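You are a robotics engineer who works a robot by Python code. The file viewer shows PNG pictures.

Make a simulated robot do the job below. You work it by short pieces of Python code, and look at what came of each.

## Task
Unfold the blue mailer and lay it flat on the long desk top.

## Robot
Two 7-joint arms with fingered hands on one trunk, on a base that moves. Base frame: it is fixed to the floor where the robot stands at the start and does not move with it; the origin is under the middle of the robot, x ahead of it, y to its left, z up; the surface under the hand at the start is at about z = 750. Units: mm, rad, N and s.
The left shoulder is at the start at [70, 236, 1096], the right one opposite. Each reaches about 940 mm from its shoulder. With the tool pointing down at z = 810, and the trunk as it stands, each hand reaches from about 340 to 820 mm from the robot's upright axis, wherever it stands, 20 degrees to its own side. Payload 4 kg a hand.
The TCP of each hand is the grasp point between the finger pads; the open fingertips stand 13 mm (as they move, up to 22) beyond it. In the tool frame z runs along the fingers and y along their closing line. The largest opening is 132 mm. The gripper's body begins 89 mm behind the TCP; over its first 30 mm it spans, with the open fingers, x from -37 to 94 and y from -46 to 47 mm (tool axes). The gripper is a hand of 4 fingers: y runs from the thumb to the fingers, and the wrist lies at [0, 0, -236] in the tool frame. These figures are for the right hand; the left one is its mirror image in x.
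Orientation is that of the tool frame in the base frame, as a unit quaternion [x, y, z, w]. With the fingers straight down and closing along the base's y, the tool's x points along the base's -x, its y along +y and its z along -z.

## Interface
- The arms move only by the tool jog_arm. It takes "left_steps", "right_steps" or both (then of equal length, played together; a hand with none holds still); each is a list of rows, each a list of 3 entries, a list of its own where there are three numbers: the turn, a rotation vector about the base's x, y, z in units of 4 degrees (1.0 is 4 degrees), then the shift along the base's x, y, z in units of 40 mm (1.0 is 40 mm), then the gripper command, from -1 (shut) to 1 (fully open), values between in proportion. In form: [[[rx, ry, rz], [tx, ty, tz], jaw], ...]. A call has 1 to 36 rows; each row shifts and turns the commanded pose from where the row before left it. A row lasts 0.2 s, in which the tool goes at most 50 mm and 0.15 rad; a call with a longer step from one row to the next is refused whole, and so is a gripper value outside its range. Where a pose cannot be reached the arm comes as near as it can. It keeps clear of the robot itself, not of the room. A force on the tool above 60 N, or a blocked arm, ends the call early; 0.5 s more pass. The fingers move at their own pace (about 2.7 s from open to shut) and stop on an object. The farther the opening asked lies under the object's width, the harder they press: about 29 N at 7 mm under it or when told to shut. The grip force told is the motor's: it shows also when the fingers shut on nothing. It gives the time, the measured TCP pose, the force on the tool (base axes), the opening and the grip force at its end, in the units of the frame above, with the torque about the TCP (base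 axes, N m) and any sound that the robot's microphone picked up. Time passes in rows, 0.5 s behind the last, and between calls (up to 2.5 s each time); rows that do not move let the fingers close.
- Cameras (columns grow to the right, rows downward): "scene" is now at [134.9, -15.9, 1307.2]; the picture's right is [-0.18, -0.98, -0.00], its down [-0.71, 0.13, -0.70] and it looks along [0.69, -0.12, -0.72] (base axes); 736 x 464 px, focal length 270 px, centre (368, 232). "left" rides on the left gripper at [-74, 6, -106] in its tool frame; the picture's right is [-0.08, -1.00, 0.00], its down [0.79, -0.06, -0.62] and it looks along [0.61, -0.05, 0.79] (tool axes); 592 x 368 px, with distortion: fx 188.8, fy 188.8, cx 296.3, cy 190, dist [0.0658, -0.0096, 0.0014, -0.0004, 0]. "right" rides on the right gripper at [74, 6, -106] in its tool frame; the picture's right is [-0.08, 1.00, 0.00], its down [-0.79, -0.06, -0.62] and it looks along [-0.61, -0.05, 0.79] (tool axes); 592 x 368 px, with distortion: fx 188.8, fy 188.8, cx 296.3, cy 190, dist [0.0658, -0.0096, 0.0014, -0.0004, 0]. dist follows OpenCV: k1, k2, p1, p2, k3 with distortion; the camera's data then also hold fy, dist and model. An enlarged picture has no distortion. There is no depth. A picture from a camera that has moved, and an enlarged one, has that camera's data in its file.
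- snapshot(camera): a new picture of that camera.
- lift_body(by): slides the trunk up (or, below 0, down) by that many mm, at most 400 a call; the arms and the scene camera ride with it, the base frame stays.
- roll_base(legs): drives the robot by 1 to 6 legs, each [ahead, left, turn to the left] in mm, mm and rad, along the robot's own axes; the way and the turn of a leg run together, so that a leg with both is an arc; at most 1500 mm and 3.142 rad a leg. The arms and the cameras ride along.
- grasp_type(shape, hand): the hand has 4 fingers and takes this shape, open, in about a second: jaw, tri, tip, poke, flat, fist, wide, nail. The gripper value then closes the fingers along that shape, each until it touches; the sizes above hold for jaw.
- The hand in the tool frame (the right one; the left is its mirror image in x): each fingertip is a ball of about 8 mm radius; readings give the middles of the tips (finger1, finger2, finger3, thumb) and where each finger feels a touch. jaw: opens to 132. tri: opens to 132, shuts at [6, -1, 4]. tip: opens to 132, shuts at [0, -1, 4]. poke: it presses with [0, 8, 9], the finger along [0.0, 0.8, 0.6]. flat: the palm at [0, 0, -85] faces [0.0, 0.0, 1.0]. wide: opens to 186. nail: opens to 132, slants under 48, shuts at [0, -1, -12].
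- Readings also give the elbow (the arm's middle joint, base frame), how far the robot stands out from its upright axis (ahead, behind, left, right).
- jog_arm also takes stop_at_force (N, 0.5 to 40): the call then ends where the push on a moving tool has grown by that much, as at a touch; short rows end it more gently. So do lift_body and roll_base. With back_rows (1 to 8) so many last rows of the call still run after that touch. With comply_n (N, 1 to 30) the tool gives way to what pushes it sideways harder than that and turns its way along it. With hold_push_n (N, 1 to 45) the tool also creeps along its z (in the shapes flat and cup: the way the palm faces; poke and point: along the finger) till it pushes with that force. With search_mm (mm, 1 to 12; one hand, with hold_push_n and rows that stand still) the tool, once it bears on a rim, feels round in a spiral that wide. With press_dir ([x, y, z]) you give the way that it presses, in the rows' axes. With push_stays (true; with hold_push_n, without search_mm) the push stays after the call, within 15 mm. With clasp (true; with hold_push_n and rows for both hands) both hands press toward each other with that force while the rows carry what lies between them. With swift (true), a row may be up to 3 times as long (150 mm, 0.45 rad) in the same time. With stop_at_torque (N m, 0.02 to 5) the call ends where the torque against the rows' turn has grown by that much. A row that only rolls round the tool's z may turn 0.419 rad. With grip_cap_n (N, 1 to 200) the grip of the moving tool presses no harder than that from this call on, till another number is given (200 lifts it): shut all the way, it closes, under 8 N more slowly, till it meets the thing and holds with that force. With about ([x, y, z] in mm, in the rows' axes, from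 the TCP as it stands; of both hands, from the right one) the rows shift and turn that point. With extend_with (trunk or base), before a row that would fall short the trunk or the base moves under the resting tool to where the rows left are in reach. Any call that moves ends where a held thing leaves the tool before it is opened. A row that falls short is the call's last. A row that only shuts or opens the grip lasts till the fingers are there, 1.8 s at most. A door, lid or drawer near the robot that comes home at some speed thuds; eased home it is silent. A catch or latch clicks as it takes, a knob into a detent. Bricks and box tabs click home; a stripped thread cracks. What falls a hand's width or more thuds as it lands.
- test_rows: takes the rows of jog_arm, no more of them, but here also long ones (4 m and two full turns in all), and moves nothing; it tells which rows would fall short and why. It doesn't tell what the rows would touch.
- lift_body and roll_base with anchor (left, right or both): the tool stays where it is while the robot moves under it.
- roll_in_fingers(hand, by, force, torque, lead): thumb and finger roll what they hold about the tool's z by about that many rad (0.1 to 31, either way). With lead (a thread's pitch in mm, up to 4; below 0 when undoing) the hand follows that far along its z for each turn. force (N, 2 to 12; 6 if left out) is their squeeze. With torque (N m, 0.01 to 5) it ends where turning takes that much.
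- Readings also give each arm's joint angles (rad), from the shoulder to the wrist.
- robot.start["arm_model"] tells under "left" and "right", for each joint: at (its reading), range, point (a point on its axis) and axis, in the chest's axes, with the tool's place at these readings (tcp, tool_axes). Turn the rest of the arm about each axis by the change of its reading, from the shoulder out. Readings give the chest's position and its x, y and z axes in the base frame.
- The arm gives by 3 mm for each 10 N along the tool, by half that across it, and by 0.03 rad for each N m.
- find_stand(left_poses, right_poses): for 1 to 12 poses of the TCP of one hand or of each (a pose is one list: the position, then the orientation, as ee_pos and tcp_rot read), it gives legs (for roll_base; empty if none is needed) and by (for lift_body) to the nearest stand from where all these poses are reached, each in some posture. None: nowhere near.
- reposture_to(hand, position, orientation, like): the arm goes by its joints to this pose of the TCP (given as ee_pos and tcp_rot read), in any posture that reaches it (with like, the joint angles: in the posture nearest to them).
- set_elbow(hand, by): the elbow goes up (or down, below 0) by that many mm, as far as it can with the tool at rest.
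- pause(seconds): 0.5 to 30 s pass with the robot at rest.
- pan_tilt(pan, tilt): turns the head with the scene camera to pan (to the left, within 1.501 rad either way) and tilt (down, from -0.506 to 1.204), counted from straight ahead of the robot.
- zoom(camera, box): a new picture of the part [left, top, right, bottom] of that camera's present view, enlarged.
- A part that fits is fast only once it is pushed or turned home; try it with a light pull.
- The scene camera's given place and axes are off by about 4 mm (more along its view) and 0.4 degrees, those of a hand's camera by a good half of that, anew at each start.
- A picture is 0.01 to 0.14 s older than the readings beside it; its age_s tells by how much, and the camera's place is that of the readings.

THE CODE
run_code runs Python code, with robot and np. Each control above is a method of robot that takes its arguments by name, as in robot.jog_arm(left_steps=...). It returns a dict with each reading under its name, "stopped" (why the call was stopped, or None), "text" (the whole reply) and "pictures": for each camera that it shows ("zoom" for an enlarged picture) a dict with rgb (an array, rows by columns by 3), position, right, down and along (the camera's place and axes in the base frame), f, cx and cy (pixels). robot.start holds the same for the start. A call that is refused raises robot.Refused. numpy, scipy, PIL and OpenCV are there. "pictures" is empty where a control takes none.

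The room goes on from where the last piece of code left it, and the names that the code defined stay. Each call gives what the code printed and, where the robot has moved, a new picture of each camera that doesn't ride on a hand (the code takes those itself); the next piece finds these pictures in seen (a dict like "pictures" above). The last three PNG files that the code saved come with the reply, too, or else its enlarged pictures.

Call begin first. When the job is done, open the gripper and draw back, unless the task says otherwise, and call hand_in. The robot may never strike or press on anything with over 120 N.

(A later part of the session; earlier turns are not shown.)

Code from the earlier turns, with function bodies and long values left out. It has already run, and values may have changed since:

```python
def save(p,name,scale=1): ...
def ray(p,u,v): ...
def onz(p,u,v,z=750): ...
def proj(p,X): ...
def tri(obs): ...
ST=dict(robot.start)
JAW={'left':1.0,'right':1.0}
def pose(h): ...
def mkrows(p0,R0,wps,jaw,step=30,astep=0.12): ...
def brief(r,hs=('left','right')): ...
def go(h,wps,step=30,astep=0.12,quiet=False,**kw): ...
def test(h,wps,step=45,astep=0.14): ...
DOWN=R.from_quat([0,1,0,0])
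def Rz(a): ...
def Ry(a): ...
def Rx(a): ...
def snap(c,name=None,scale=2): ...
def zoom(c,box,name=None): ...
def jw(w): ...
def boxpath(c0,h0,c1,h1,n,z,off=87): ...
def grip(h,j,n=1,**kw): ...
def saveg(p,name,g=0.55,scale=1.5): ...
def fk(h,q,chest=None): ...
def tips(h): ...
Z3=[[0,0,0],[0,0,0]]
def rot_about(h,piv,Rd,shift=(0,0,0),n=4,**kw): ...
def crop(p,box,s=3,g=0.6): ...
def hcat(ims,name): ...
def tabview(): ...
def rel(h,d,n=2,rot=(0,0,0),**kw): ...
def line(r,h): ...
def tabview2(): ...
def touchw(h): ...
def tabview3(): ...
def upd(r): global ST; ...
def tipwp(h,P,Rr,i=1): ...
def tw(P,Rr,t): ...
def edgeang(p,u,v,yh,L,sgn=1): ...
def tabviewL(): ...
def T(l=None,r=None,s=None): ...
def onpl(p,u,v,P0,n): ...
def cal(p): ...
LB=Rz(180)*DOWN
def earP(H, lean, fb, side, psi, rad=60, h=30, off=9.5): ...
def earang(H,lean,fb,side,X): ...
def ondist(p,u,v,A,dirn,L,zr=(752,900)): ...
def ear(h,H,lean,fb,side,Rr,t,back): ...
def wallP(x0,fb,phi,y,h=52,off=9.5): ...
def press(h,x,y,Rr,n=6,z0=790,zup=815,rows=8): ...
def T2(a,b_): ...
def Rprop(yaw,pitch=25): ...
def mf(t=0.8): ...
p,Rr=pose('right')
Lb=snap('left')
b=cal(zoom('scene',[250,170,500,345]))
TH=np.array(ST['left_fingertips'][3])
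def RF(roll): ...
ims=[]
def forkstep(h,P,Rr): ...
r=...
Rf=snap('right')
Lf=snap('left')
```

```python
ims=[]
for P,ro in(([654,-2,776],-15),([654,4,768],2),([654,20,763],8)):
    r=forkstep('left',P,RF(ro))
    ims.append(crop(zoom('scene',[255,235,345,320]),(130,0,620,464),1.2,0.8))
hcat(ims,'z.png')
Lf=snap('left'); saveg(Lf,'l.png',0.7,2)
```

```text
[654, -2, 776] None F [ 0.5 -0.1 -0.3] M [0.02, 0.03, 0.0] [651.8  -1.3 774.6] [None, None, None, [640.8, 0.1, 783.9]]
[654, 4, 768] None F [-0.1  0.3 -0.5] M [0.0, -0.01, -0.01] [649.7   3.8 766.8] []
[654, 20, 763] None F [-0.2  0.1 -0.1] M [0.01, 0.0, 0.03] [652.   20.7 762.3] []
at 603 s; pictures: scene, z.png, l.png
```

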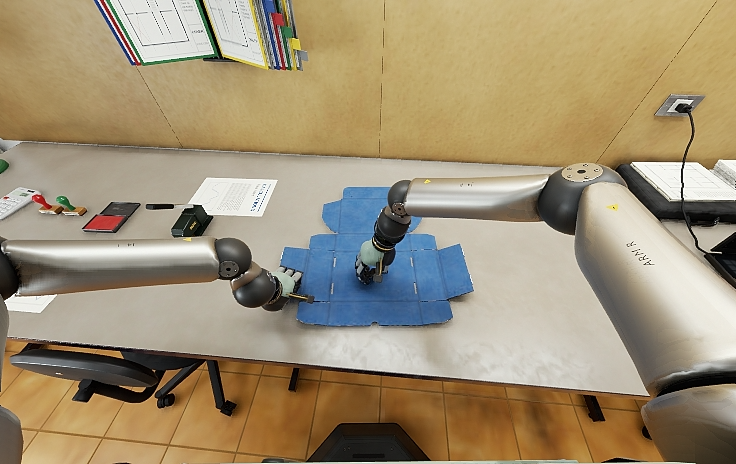

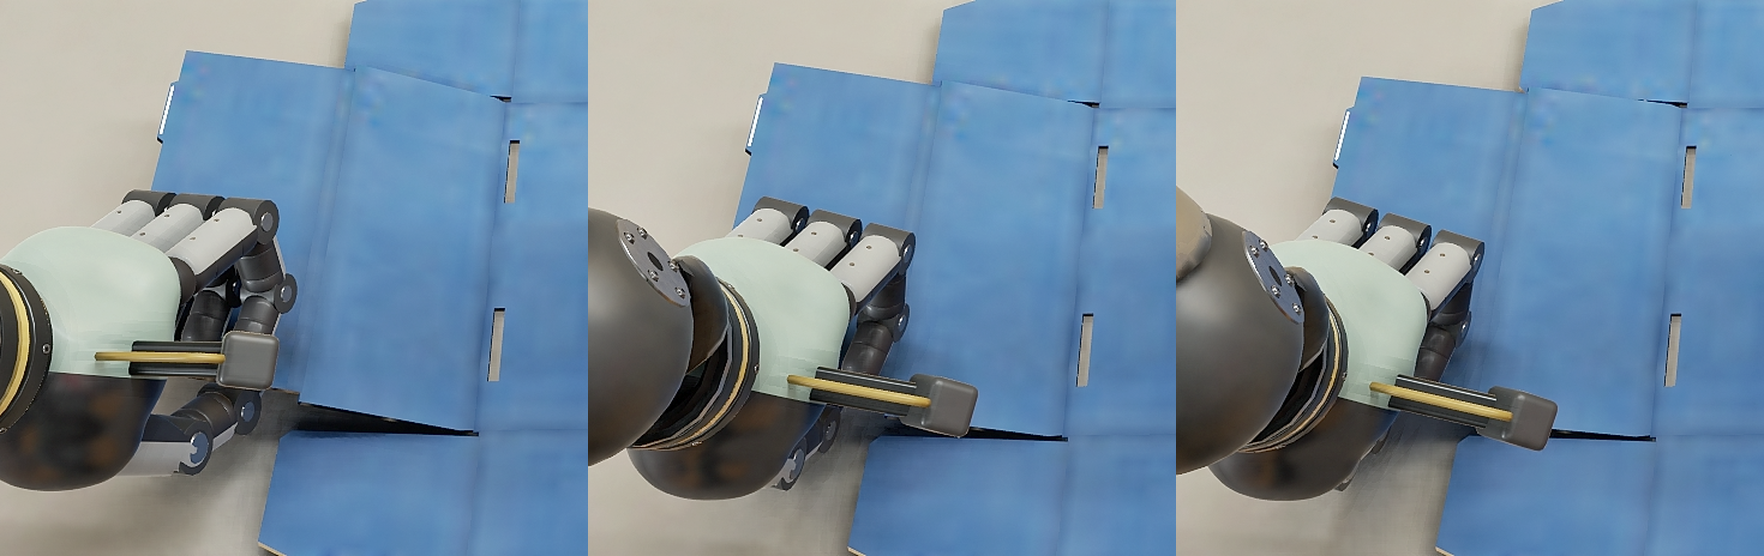

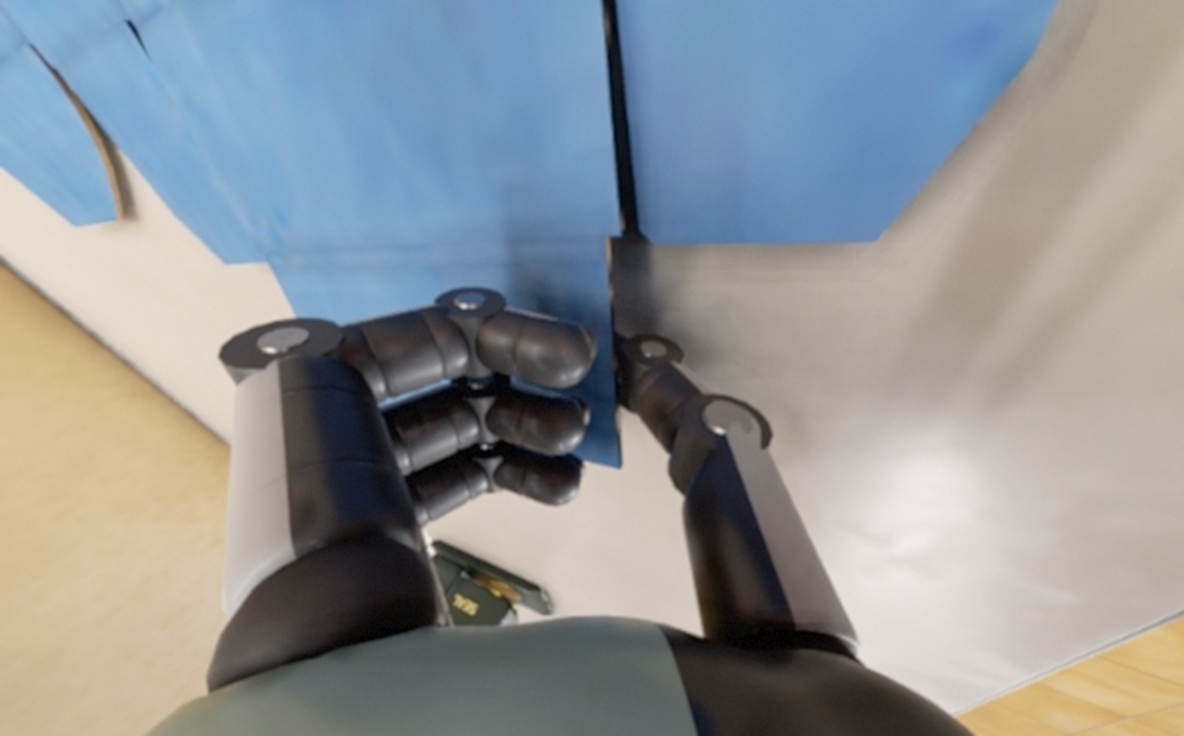

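```python
go('left',[tw([610,26,764],RF(8),TH),tw([595,40,830],RF(8),TH)],step=6,quiet=True)
go('left',[([600,90,860],Rx(-15)*LB)],step=20,quiet=True)
r=upd(robot.grasp_type(shape='jaw',hand='left')); JAW['left']=1.0
go('left',[([600,110,850],Rx(-15)*LB)],step=20,quiet=True)
Lb=snap('left'); saveg(Lb,'l.png',0.7,2)
b=cal(zoom('scene',[250,170,500,345])); saveg(b,'z.png',0.8,1.6)
```

```text
at 612 s; pictures: scene, l.png, z.png
```

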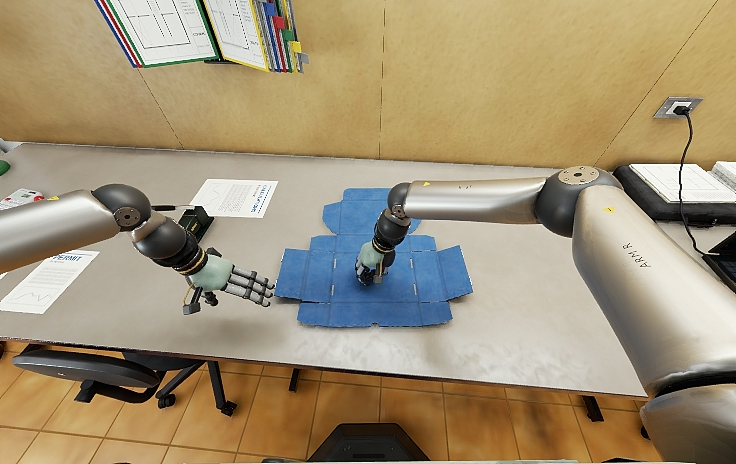

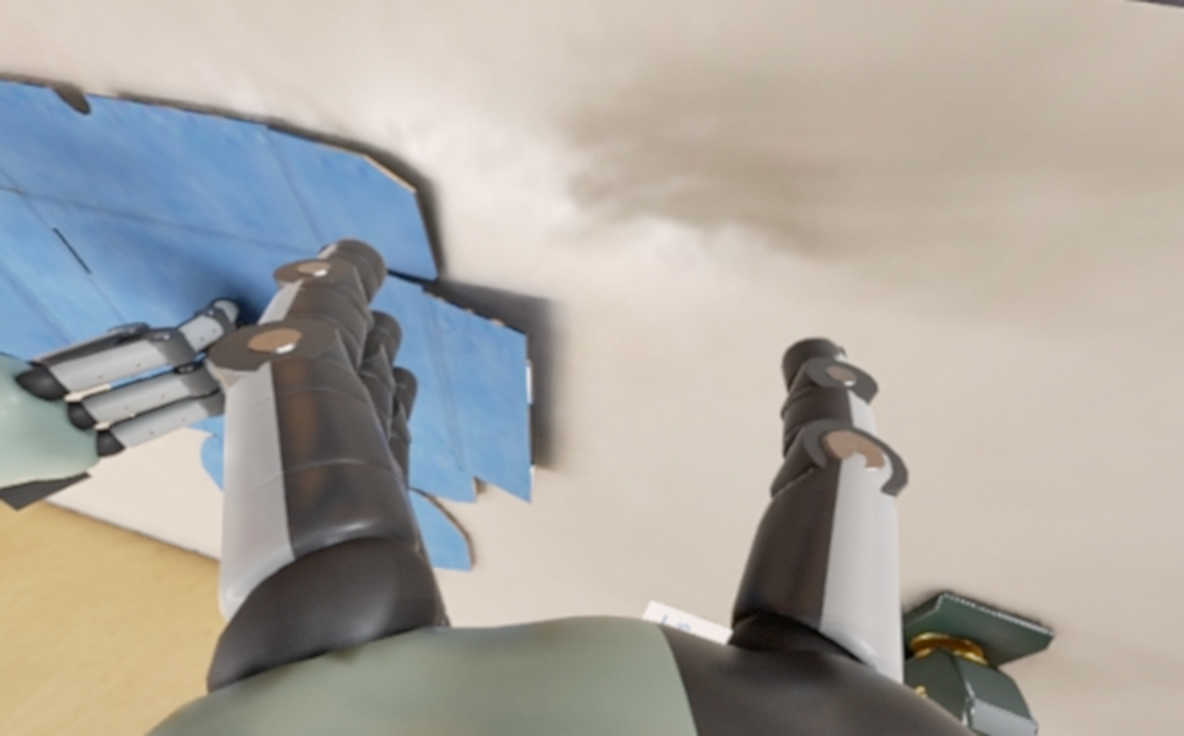

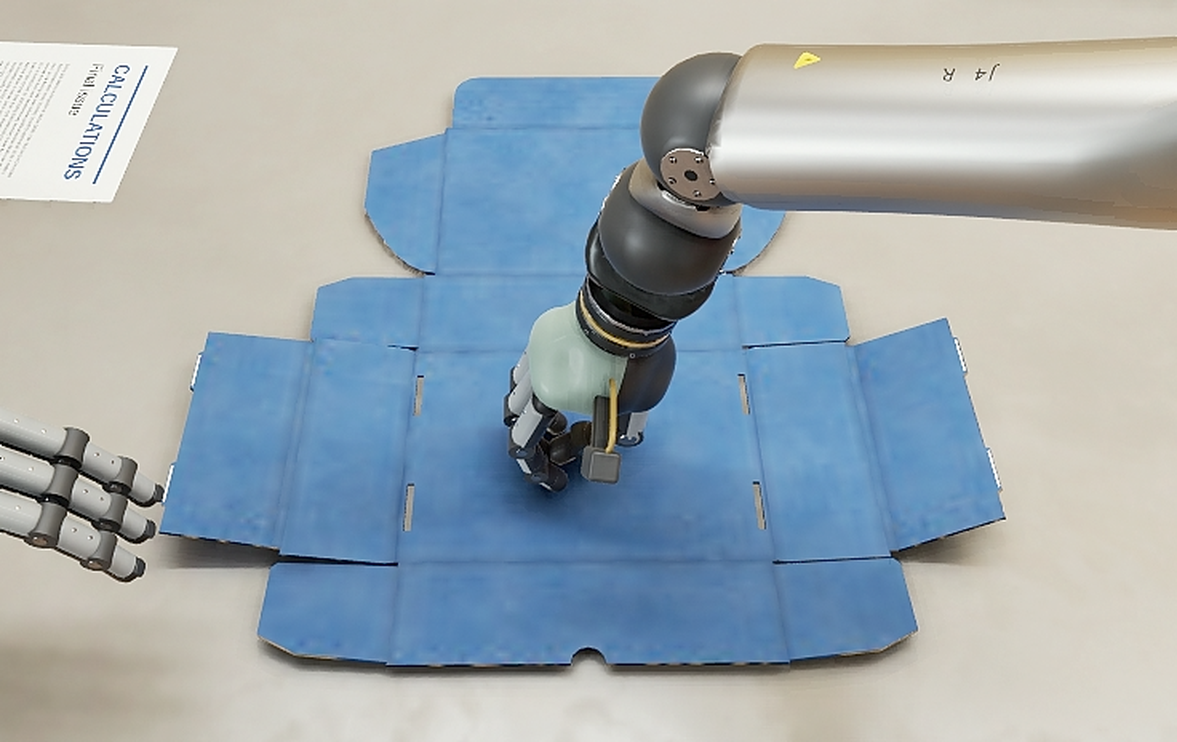

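```python
go('left',[([680,40,860],LB,-1)],step=20,grip_cap_n=10,quiet=True); grip('left',-1,10)
press('left',715,-22,LB,n=6,z0=795)
press('left',715,35,LB,n=5)
r=rel('right',[0,0,50],n=4)
go('right',[([680,-420,870],Rx(10)*DOWN,1.0),([600,-500,860],Rx(10)*DOWN)],step=20,quiet=True)
go('left',[([712,-200,830],Rx(-15)*LB),([712,-228,795],None)],step=20,quiet=True)
go('left',[([712,-228,768],None)],step=5,stop_at_force=5,quiet=True)
r=upd(robot.jog_arm(left_steps=[Z3+[-1.0]]*7,hold_push_n=14,press_dir=[0,0,-1],push_stays=True)); line(r,'left')
Ra=snap('right'); saveg(Ra,'r.png',0.7,2)
b=cal(zoom('scene',[250,170,500,345])); saveg(b,'z.png',0.8,1.6)
```

```text
t=616.0 stopped=None
  left pos [679.5  38.6 859.9] F [ 0.4 -0.6  0.2] M [0.0, -0.02, 0.0] w 16.6 g 0.0
  left_mean force: [0.1, -0.09, -0.17]
  right_mean force: [-0.76, -1.7, 14.8]
  right_still pressing with: 14
  left joints allow a turn about the tool's z of: [4.189, -2.094]
left [715.8 -22.1 767.5] F [0.1 0.5 5.8] M [-0.05, 0.0, -0.02] w 0.0 st  []
    []
left [715.8  34.3 767.7] F [ 0.  -0.1  6.2] M [-0.03, 0.01, 0.01] w 0.0 st  []
    []
left [ 710.8 -227.7  766.5] F [-3.4  3.7 14.1] M [0.0, 0.04, -0.01] w 0.0 st  []
at 641 s; pictures: scene, r.png, z.png
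```

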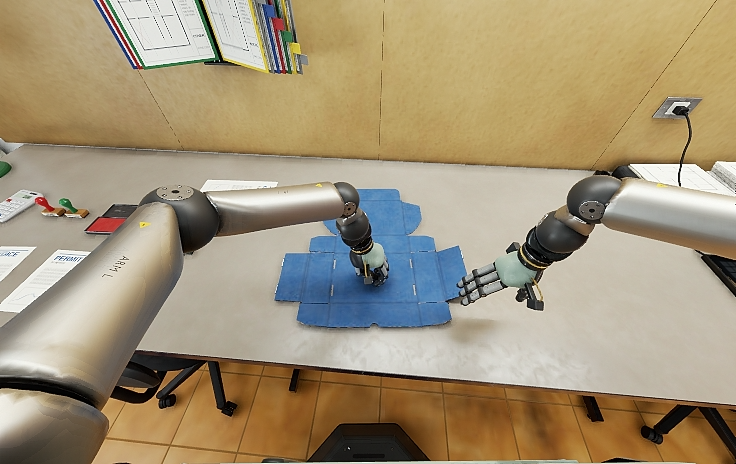

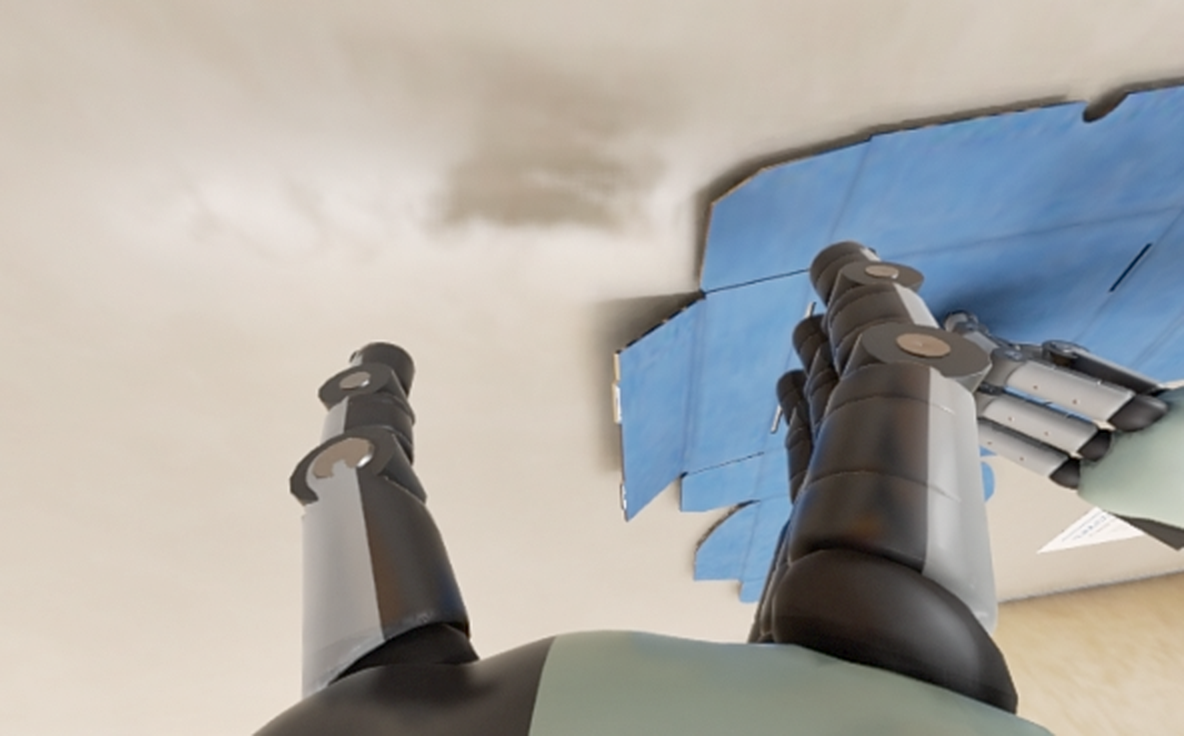

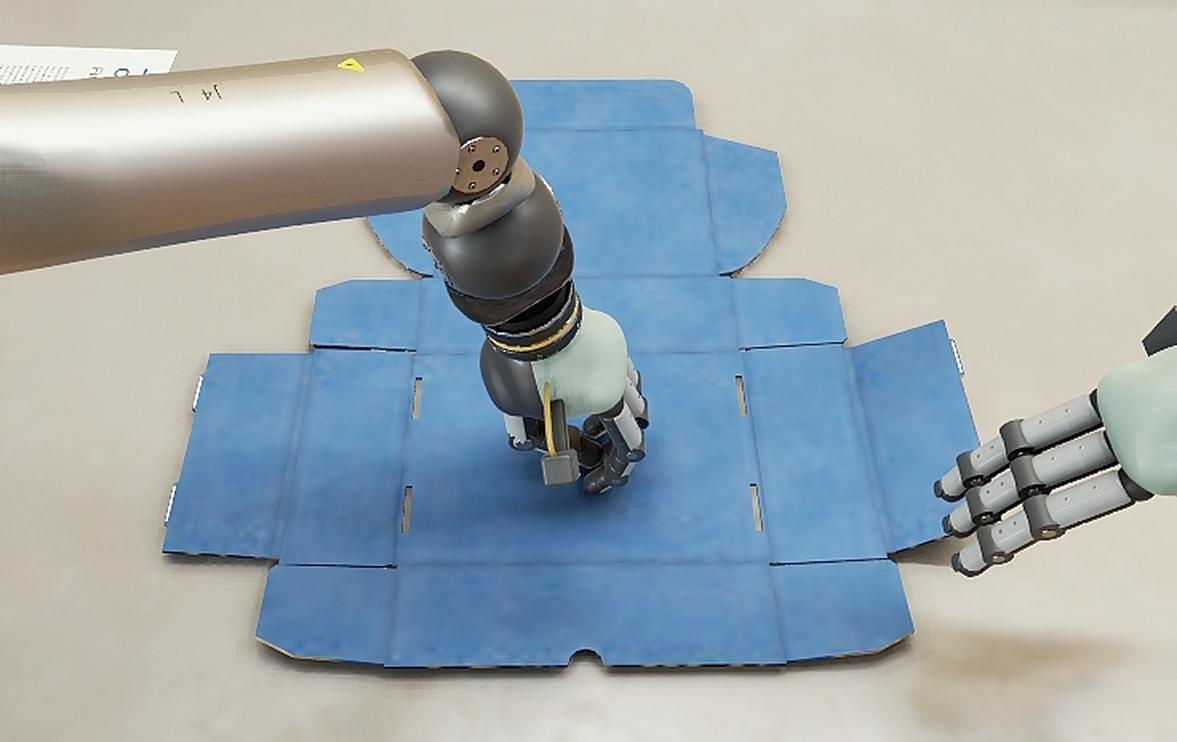

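```python
rgR=onz(Ra,703/2,294/2,754.5); print(rgR,onz(Ra,620/2,353/2,791))
r=upd(robot.grasp_type(shape='poke',hand='right')); print(ST['right_fingertips']); JAW['right']=-1
TH=np.array(ST['right_fingertips'][3])
def RFr(roll): return Rx(-roll)*Rprop(15,26)
def M(P): return [P[0]+rgR[0]-632.1,rgR[1]-(P[1]+17.2),P[2]]
rr=test('right',[(M([580,60,850]),RFr(12)),tw(M([606,24,766]),RFr(12),TH),tw(M([652,22,763]),RFr(12),TH),tw(M([652,-4,778]),RFr(-36),TH)])
go('right',[(M([580,60,850]),RFr(12)),tw(M([600,30,800]),RFr(12),TH),tw(M([608,26,768]),RFr(12),TH)],step=18,astep=0.1,quiet=True); print(tips('right')[3],ST['right_joint angles'],ST['right_elbow'])
r=go('right',[tw(M([630,24,764]),RFr(12),TH),tw(M([654,22,764]),RFr(12),TH)],step=4,stop_at_force=4,quiet=True); line(r,'right'); print(tips('right')[3],touchw('right'))
Rf=snap('right'); saveg(Rf,'r.png',0.7,2)
b=cal(zoom('scene',[400,235,490,320])); saveg(b,'z.png',0.8,1.2)
```

```text
[ 636.5 -415.7  754.5] [ 645.5 -478.9  791. ]
[[22.9, 8.6, -29.6], [-1.0, 9.7, -32.1], [-23.8, 9.1, -32.3], [0.1, 4.6, 3.7]]
21 every row is in reach
right fingertips at the last pose, as now bent (base frame): [[640.0, -431.0, 815.0], [646.0, -450.0, 804.0], [651.0, -468.0, 790.0], [657.0, -427.0, 778.0]]
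[ 608.7 -460.5  766.9] [1.424, 0.93, -2.073, 2.149, -0.913, -0.82, 2.3] [446.4, -699.2, 1191.0]
right [ 652.9 -454.1  765. ] F [-0.5  1.  -0.4] M [0.0, -0.02, 0.01] w 0.0 st  []
[ 655.  -454.1  762.3] []
at 651 s; pictures: scene, r.png, z.png
```

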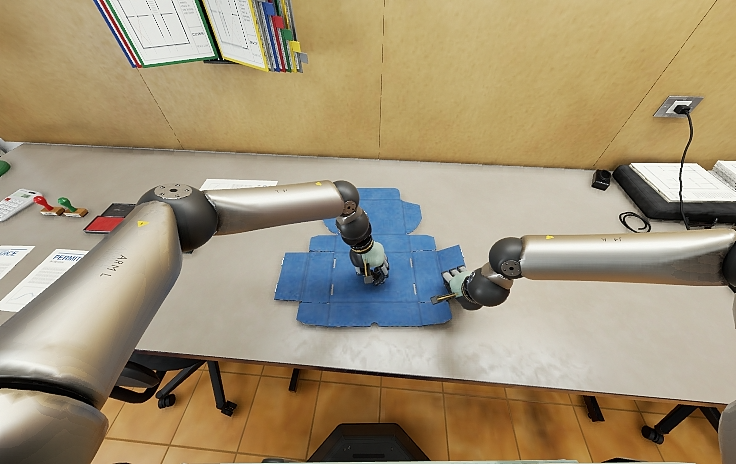

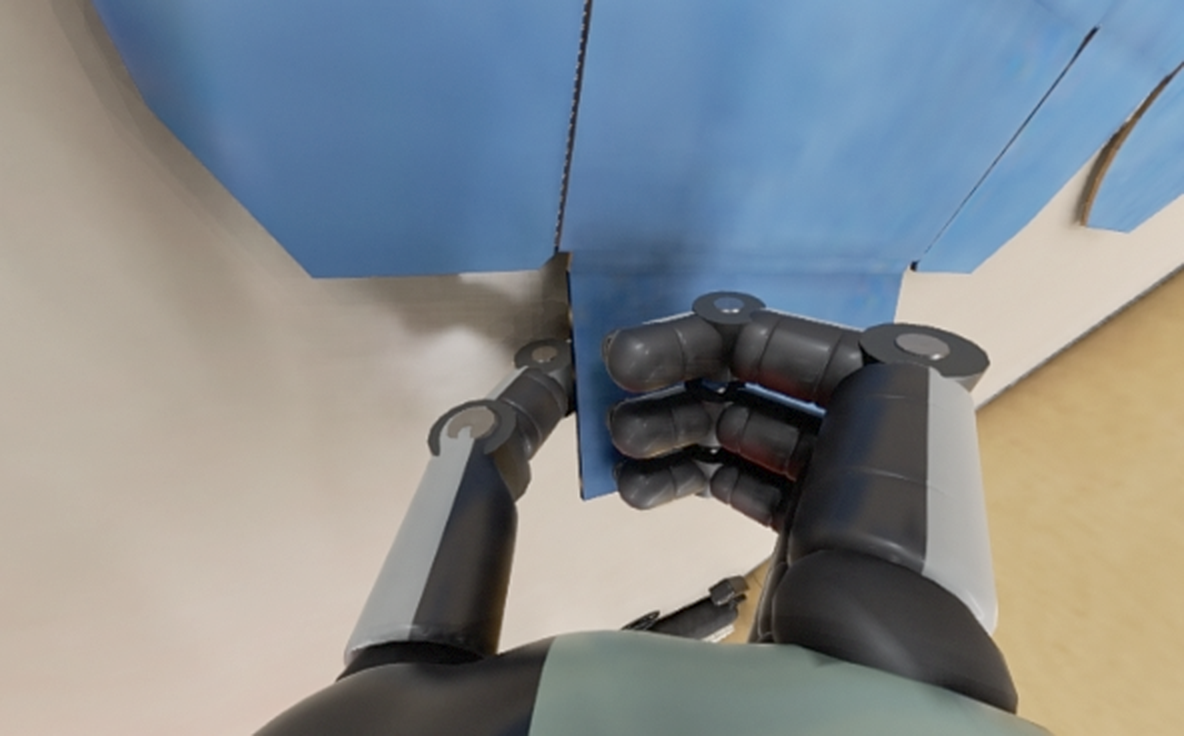

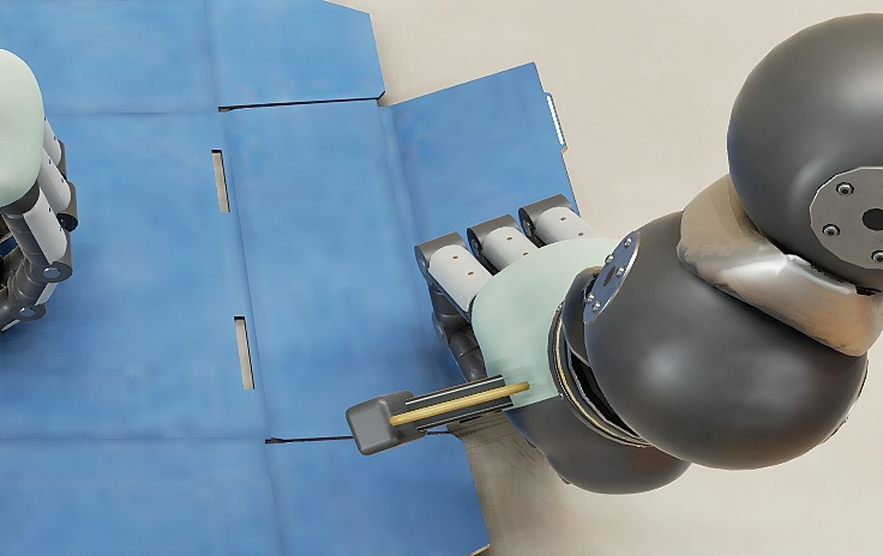

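```python
print(TH)
print(pose('right'),pose('left'))
p=snap('right'); saveg(p,'r0.png',0.7,2) if True else None
z=zoom('scene',[250,170,500,345])
```

```text
[0.1 4.6 3.7]
(array([ 652.9, -454.1,  765. ]), Rotation.from_matrix(array([[-0.3,  0.9,  0.4],
                            [ 0.9,  0.3, -0.1],
                            [-0.2,  0.4, -0.9]]))) (array([ 711. , -227.9,  766.4]), Rotation.from_matrix(array([[ 1. , -0. ,  0. ],
                            [-0. , -1. , -0.3],
                            [ 0. ,  0.3, -1. ]])))
at 651 s; pictures: r0.png
```

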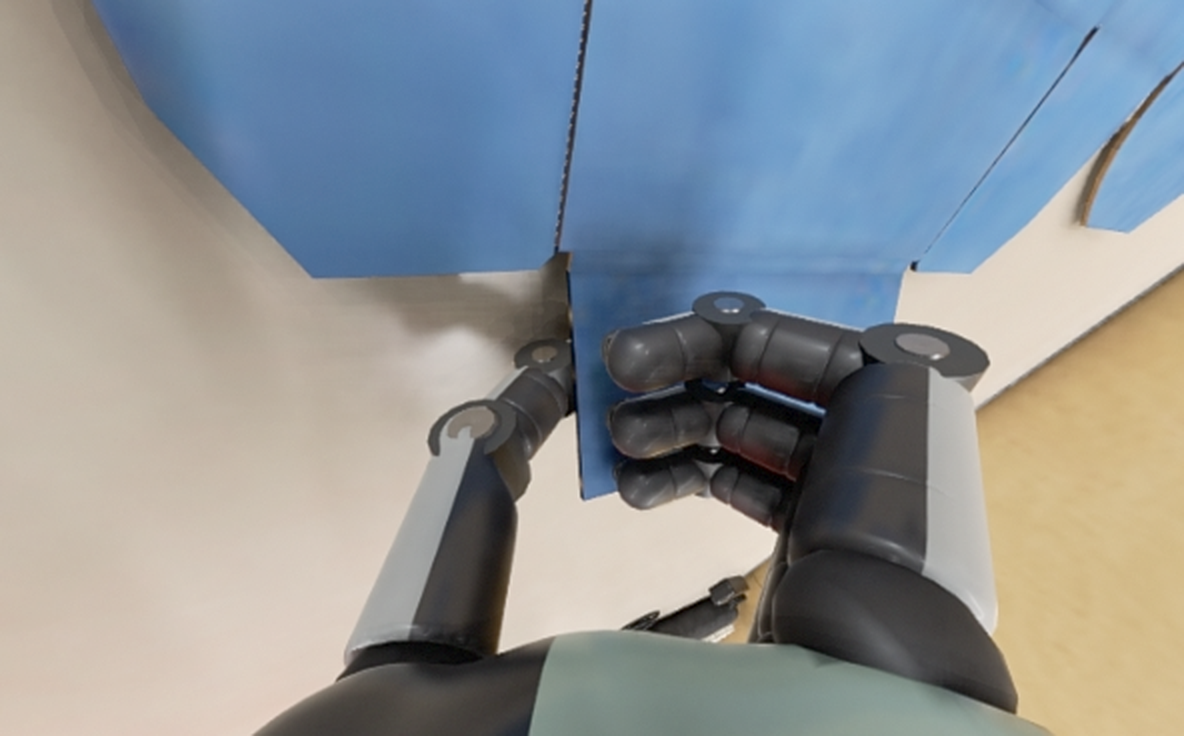

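```python
for P,ro in (([654,8,765],4),([654,1,771],-12),([654,-3,778],-26)):
    r=forkstep('right',M(P),RFr(ro))
    if r['stopped']: break
p=snap('right'); saveg(p,'r0.png',0.7,2)
p=snap('left'); saveg(p,'l0.png',0.7,2)
```

```text
[np.float64(658.4392667254996), np.float64(-440.8543353669068), 765] None F [-0.9 -1.2  0.1] M [-0.03, -0.02, 0.02] [ 655.  -442.3  762.8] [None, None, [650.4, -469.2, 796.8], [640.2, -442.0, 774.9]]
[np.float64(658.4392667254996), np.float64(-433.8543353669068), 771] None F [-0.3 -1.2 -0.6] M [-0.01, -0.04, 0.02] [ 654.  -434.3  768.4] [None, None, [647.8, -470.8, 792.5], [639.1, -437.7, 779.1]]
[np.float64(658.4392667254996), np.float64(-429.8543353669068), 778] None F [ 0.3  0.3 -1.4] M [-0.06, -0.04, 0.05] [ 654.  -429.9  774.6] [None, None, [649.7, -470.7, 790.7], [639.9, -435.9, 785.3]]
at 658 s; pictures: scene, r0.png, l0.png
```

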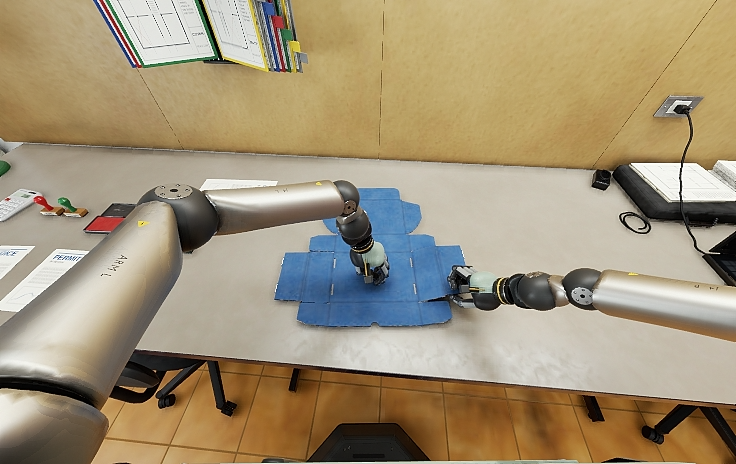

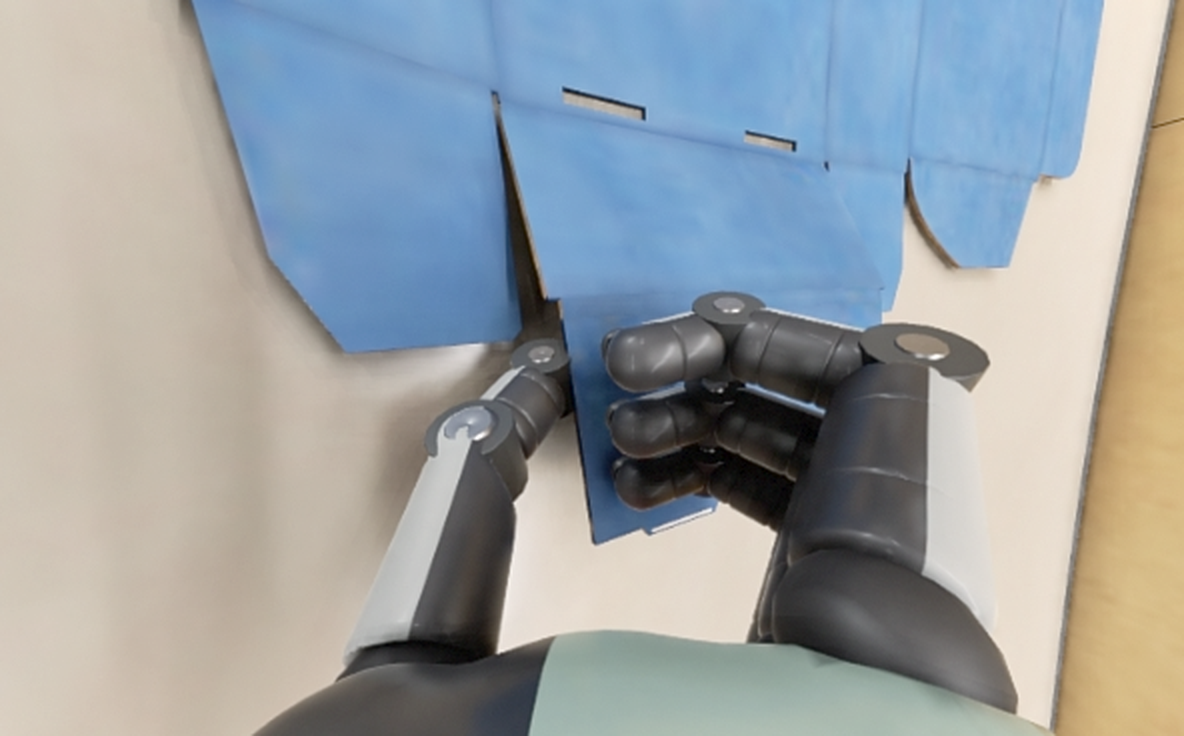

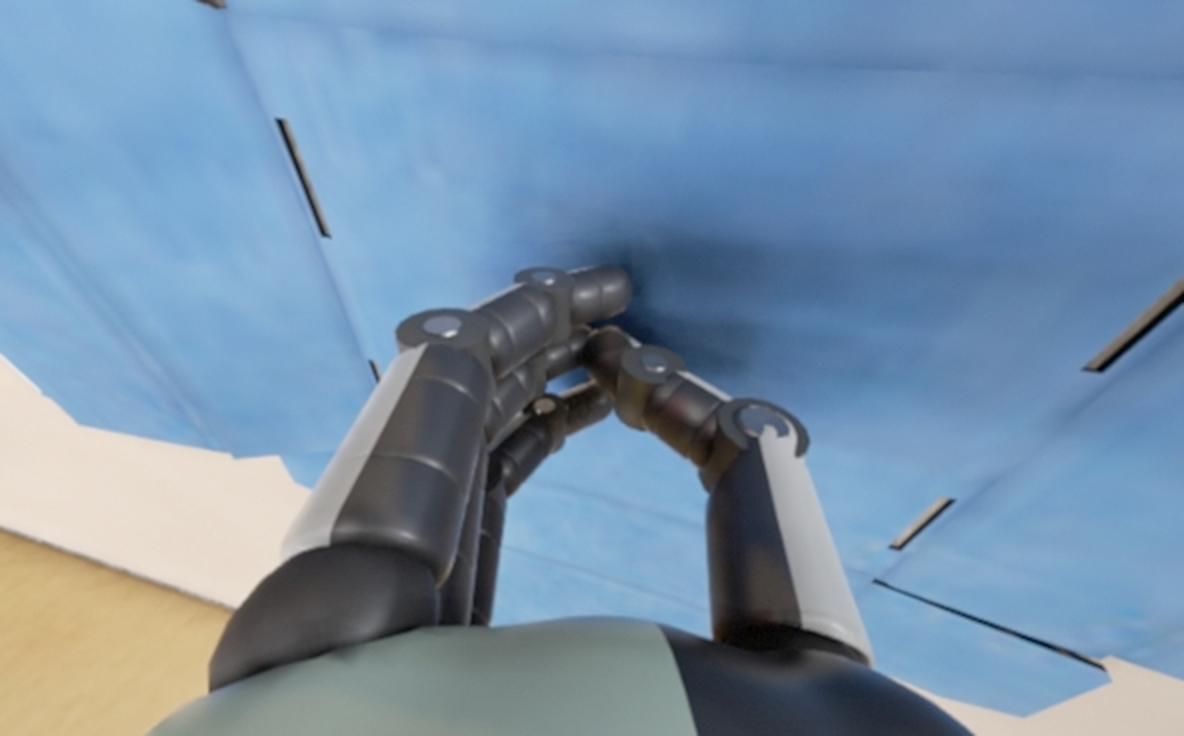

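```python
r=forkstep('right',M([654,-4,778]),RFr(-34))
p=snap('right'); saveg(p,'r0.png',0.7,2)
z=zoom('scene',[380,230,520,340])
```

```text
[np.float64(658.4392667254996), np.float64(-428.8543353669068), 778] None F [ 1.2  0.9 -1.8] M [-0.07, -0.03, 0.02] [ 652.7 -429.1  776.2] [None, None, [648.7, -472.5, 784.6], [645.8, -432.2, 783.0]]
at 660 s; pictures: scene, r0.png
```

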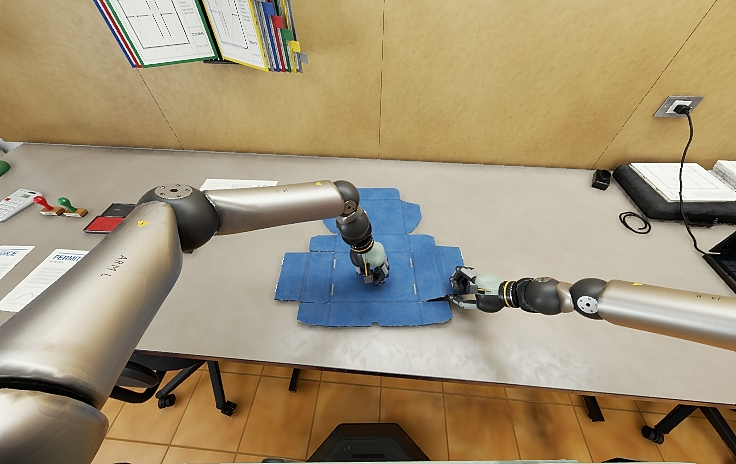

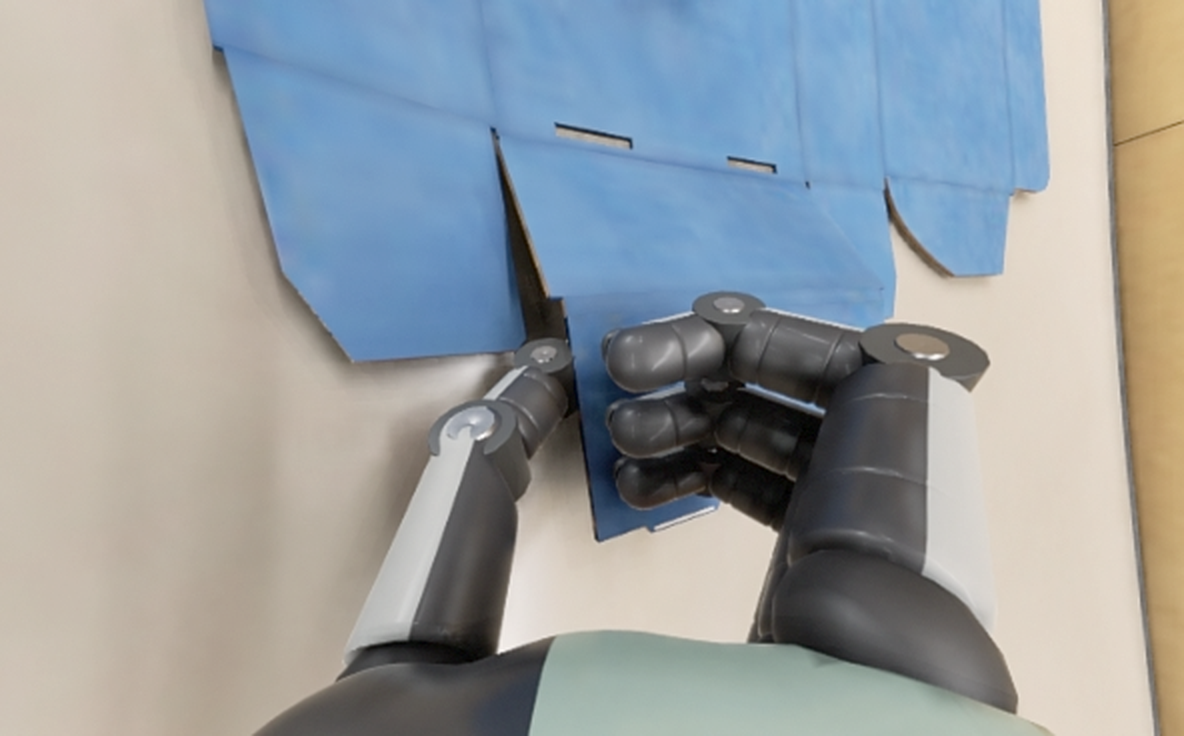

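```python
robot.pause(seconds=1.5)
for P,ro in (([654,-2,776],-15),([654,4,768],2),([654,20,763],8)):
    r=forkstep('right',M(P),RFr(ro))
    if r['stopped']: break
p=snap('right'); saveg(p,'r0.png',0.7,2)
```

```text
[np.float64(658.4392667254996), np.float64(-430.8543353669068), 776] None F [-0.2 -0.7 -0.1] M [0.01, -0.04, 0.04] [ 655.  -430.   774.9] [None, None, [649.8, -467.9, 795.9], [639.7, -434.5, 786.1]]
[np.float64(658.4392667254996), np.float64(-436.8543353669068), 768] None F [-0.1 -0.3  0. ] M [-0.02, 0.01, 0.01] [ 656.1 -437.3  766.2] []
[np.float64(658.4392667254996), np.float64(-452.8543353669068), 763] None F [0.1 0.1 0.2] M [-0.02, 0.03, 0.0] [ 653.  -453.8  761.1] []
at 669 s; pictures: scene, r0.png
```

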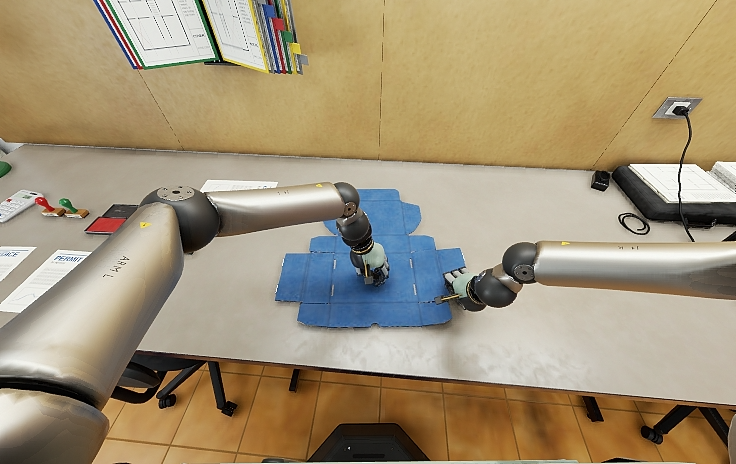

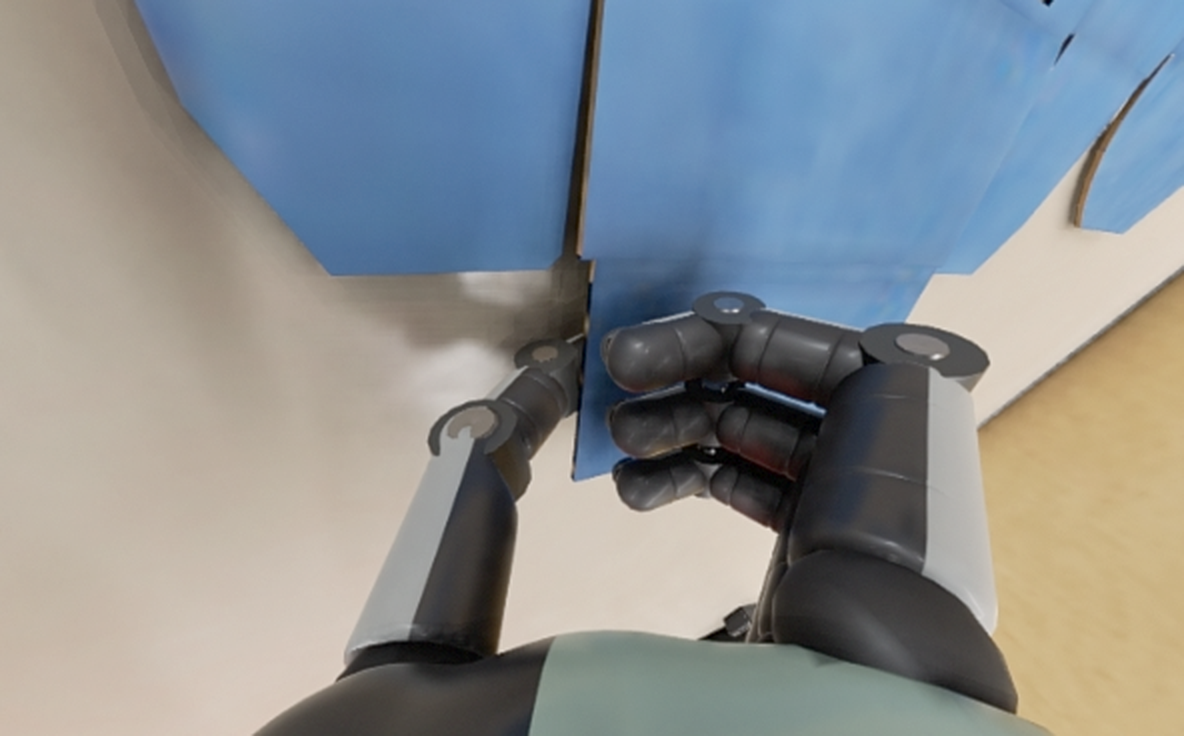

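```python
go('right',[tw(M([610,26,764]),RFr(8),TH),tw(M([595,40,830]),RFr(8),TH)],step=6,stop_at_force=6)
p=snap('right'); saveg(p,'r0.png',0.7,2)
print(test('right',[([640,-460,900],DOWN)]))
```

```text
t=673.7 stopped=None
  right pos [ 594.9 -474.8  832. ] F [-0.1  0.  -0.5] M [0.0, -0.01, 0.02] w 0.0 g 0.2
  left_still pressing with: 14
  right joints allow a turn about the tool's z of: [0.698, -5.411]
10 every row is in reach
right fingertips at the last pose, as now bent (base frame): [[617.0, -449.0, 933.0], [640.0, -449.0, 933.0], [663.0, -449.0, 934.0], [640.0, -460.0, 897.0]]
{'stopped': None, 'text': 'every row is in reach\nright fingertips at the last pose, as now bent (base frame): [[617.0, -449.0, 933.0], [640.0, -449.0, 933.0], [663.0, -449.0, 934.0], [640.0, -460.0, 897.0]]', 'every row is in reach': '', 'right fingertips at the last pose, as now bent (base frame)': [[617.0, -449.0, 933.0], [640.0, -449.0, 933.0], [663.0, -449.0, 934.0], [640.0, -460.0, 897.0]], 'pictures': {}}
at 674 s; pictures: scene, r0.png
```

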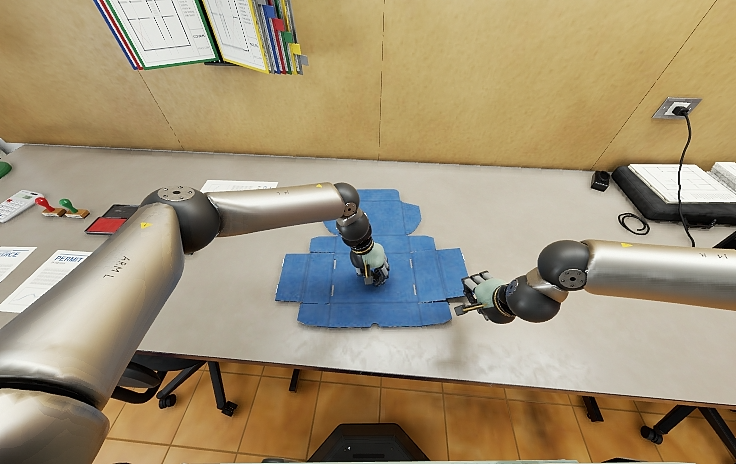

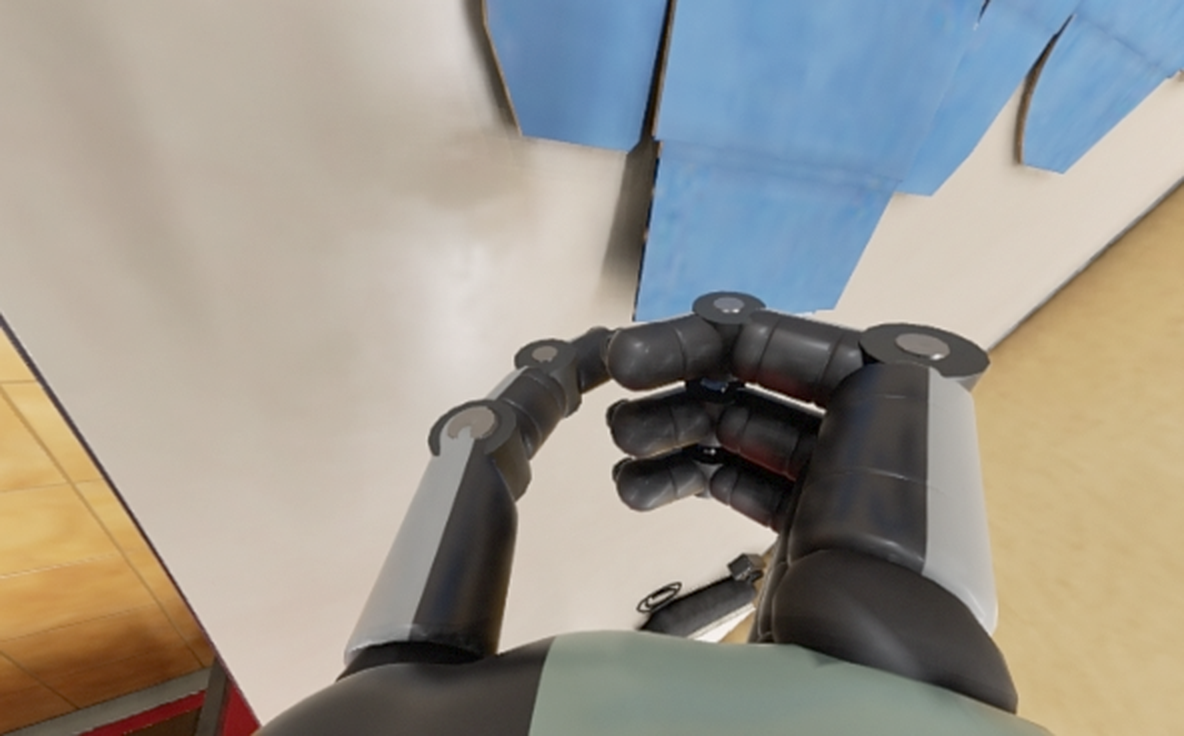

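```python
go('right',[([600,-470,880],pose('right')[1]),([660,-450,900],DOWN)],step=25)
r=upd(robot.grasp_type(shape='jaw',hand='right')); JAW['right']=1
grip('right',-1,12,grip_cap_n=10)
print(tips('right'))
press('right',715,-410,DOWN,n=6,z0=800,zup=825)
press('right',715,-467,DOWN,n=5,z0=795,zup=825)
p=snap('right'); saveg(p,'r0.png',0.7,2)
```

```text
t=677.0 stopped=None
  right pos [ 659.7 -448.9  900.4] F [0.4 0.7 0.1] M [-0.01, -0.04, 0.0] w 0.0 g 0.0
  left_still pressing with: 14
  right joints allow a turn about the tool's z of: [1.92, -4.189]
t=685.2 stopped=None
  right pos [ 659.5 -449.   900.2] F [ 0.4  0.5 -0.3] M [-0.01, -0.02, -0.02] w 0.0 g 9.9
  left_mean force: [-1.34, 1.98, 14.16]
  left_still pressing with: 14
  right_mean force: [-0.06, -0.06, 0.11]
  right joints allow a turn about the tool's z of: [1.92, -4.189]
[[ 637.1 -450.4  897. ]
 [ 659.3 -443.   894.8]
 [ 682.5 -449.3  898. ]
 [ 658.9 -454.7  897.2]]
right [ 716.1 -408.2  768.7] F [-1.6 -0.9  6.7] M [0.02, 0.05, 0.01] w 0.0 st  []
    []
right [ 714.5 -467.9  767.6] F [-0.8  1.3  6. ] M [0.05, -0.01, -0.01] w 0.0 st  []
    []
at 699 s; pictures: scene, r0.png
```

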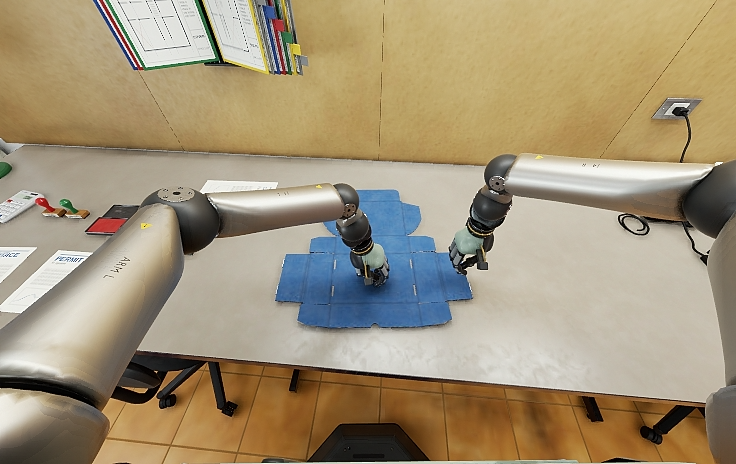

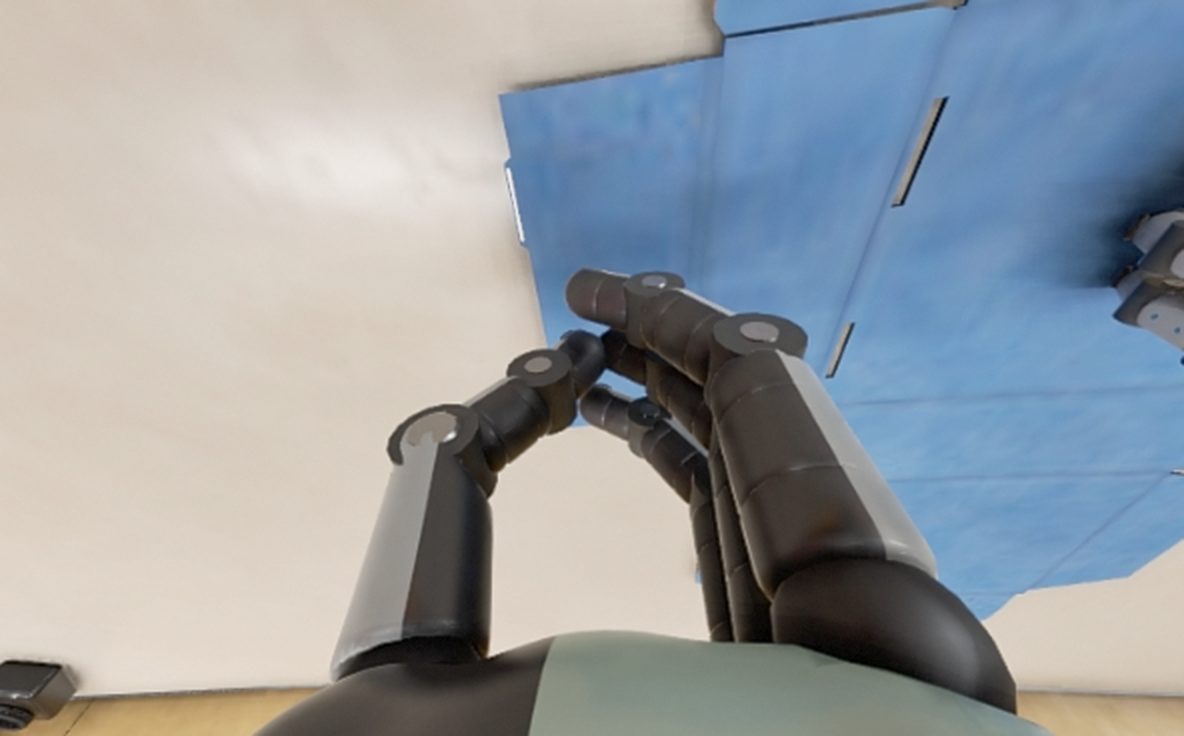

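```python
press('right',596,-392,DOWN,n=5,z0=790,zup=815)
press('right',843,-388,DOWN,n=5,z0=790,zup=815)
p=snap('right'); saveg(p,'r0.png',0.7,2)
z=zoom('scene',[250,170,500,345]); save(z,'z.png')
```

```text
right [ 597.9 -392.5  768.5] F [-0.3  0.1  2.8] M [0.04, 0.0, 0.0] w 0.0 st  []
    []
right [ 844.1 -388.5  768.8] F [0.2 0.4 5.8] M [0.03, 0.05, -0.01] w 0.0 st  []
    []
at 715 s; pictures: scene, r0.png, z.png
```

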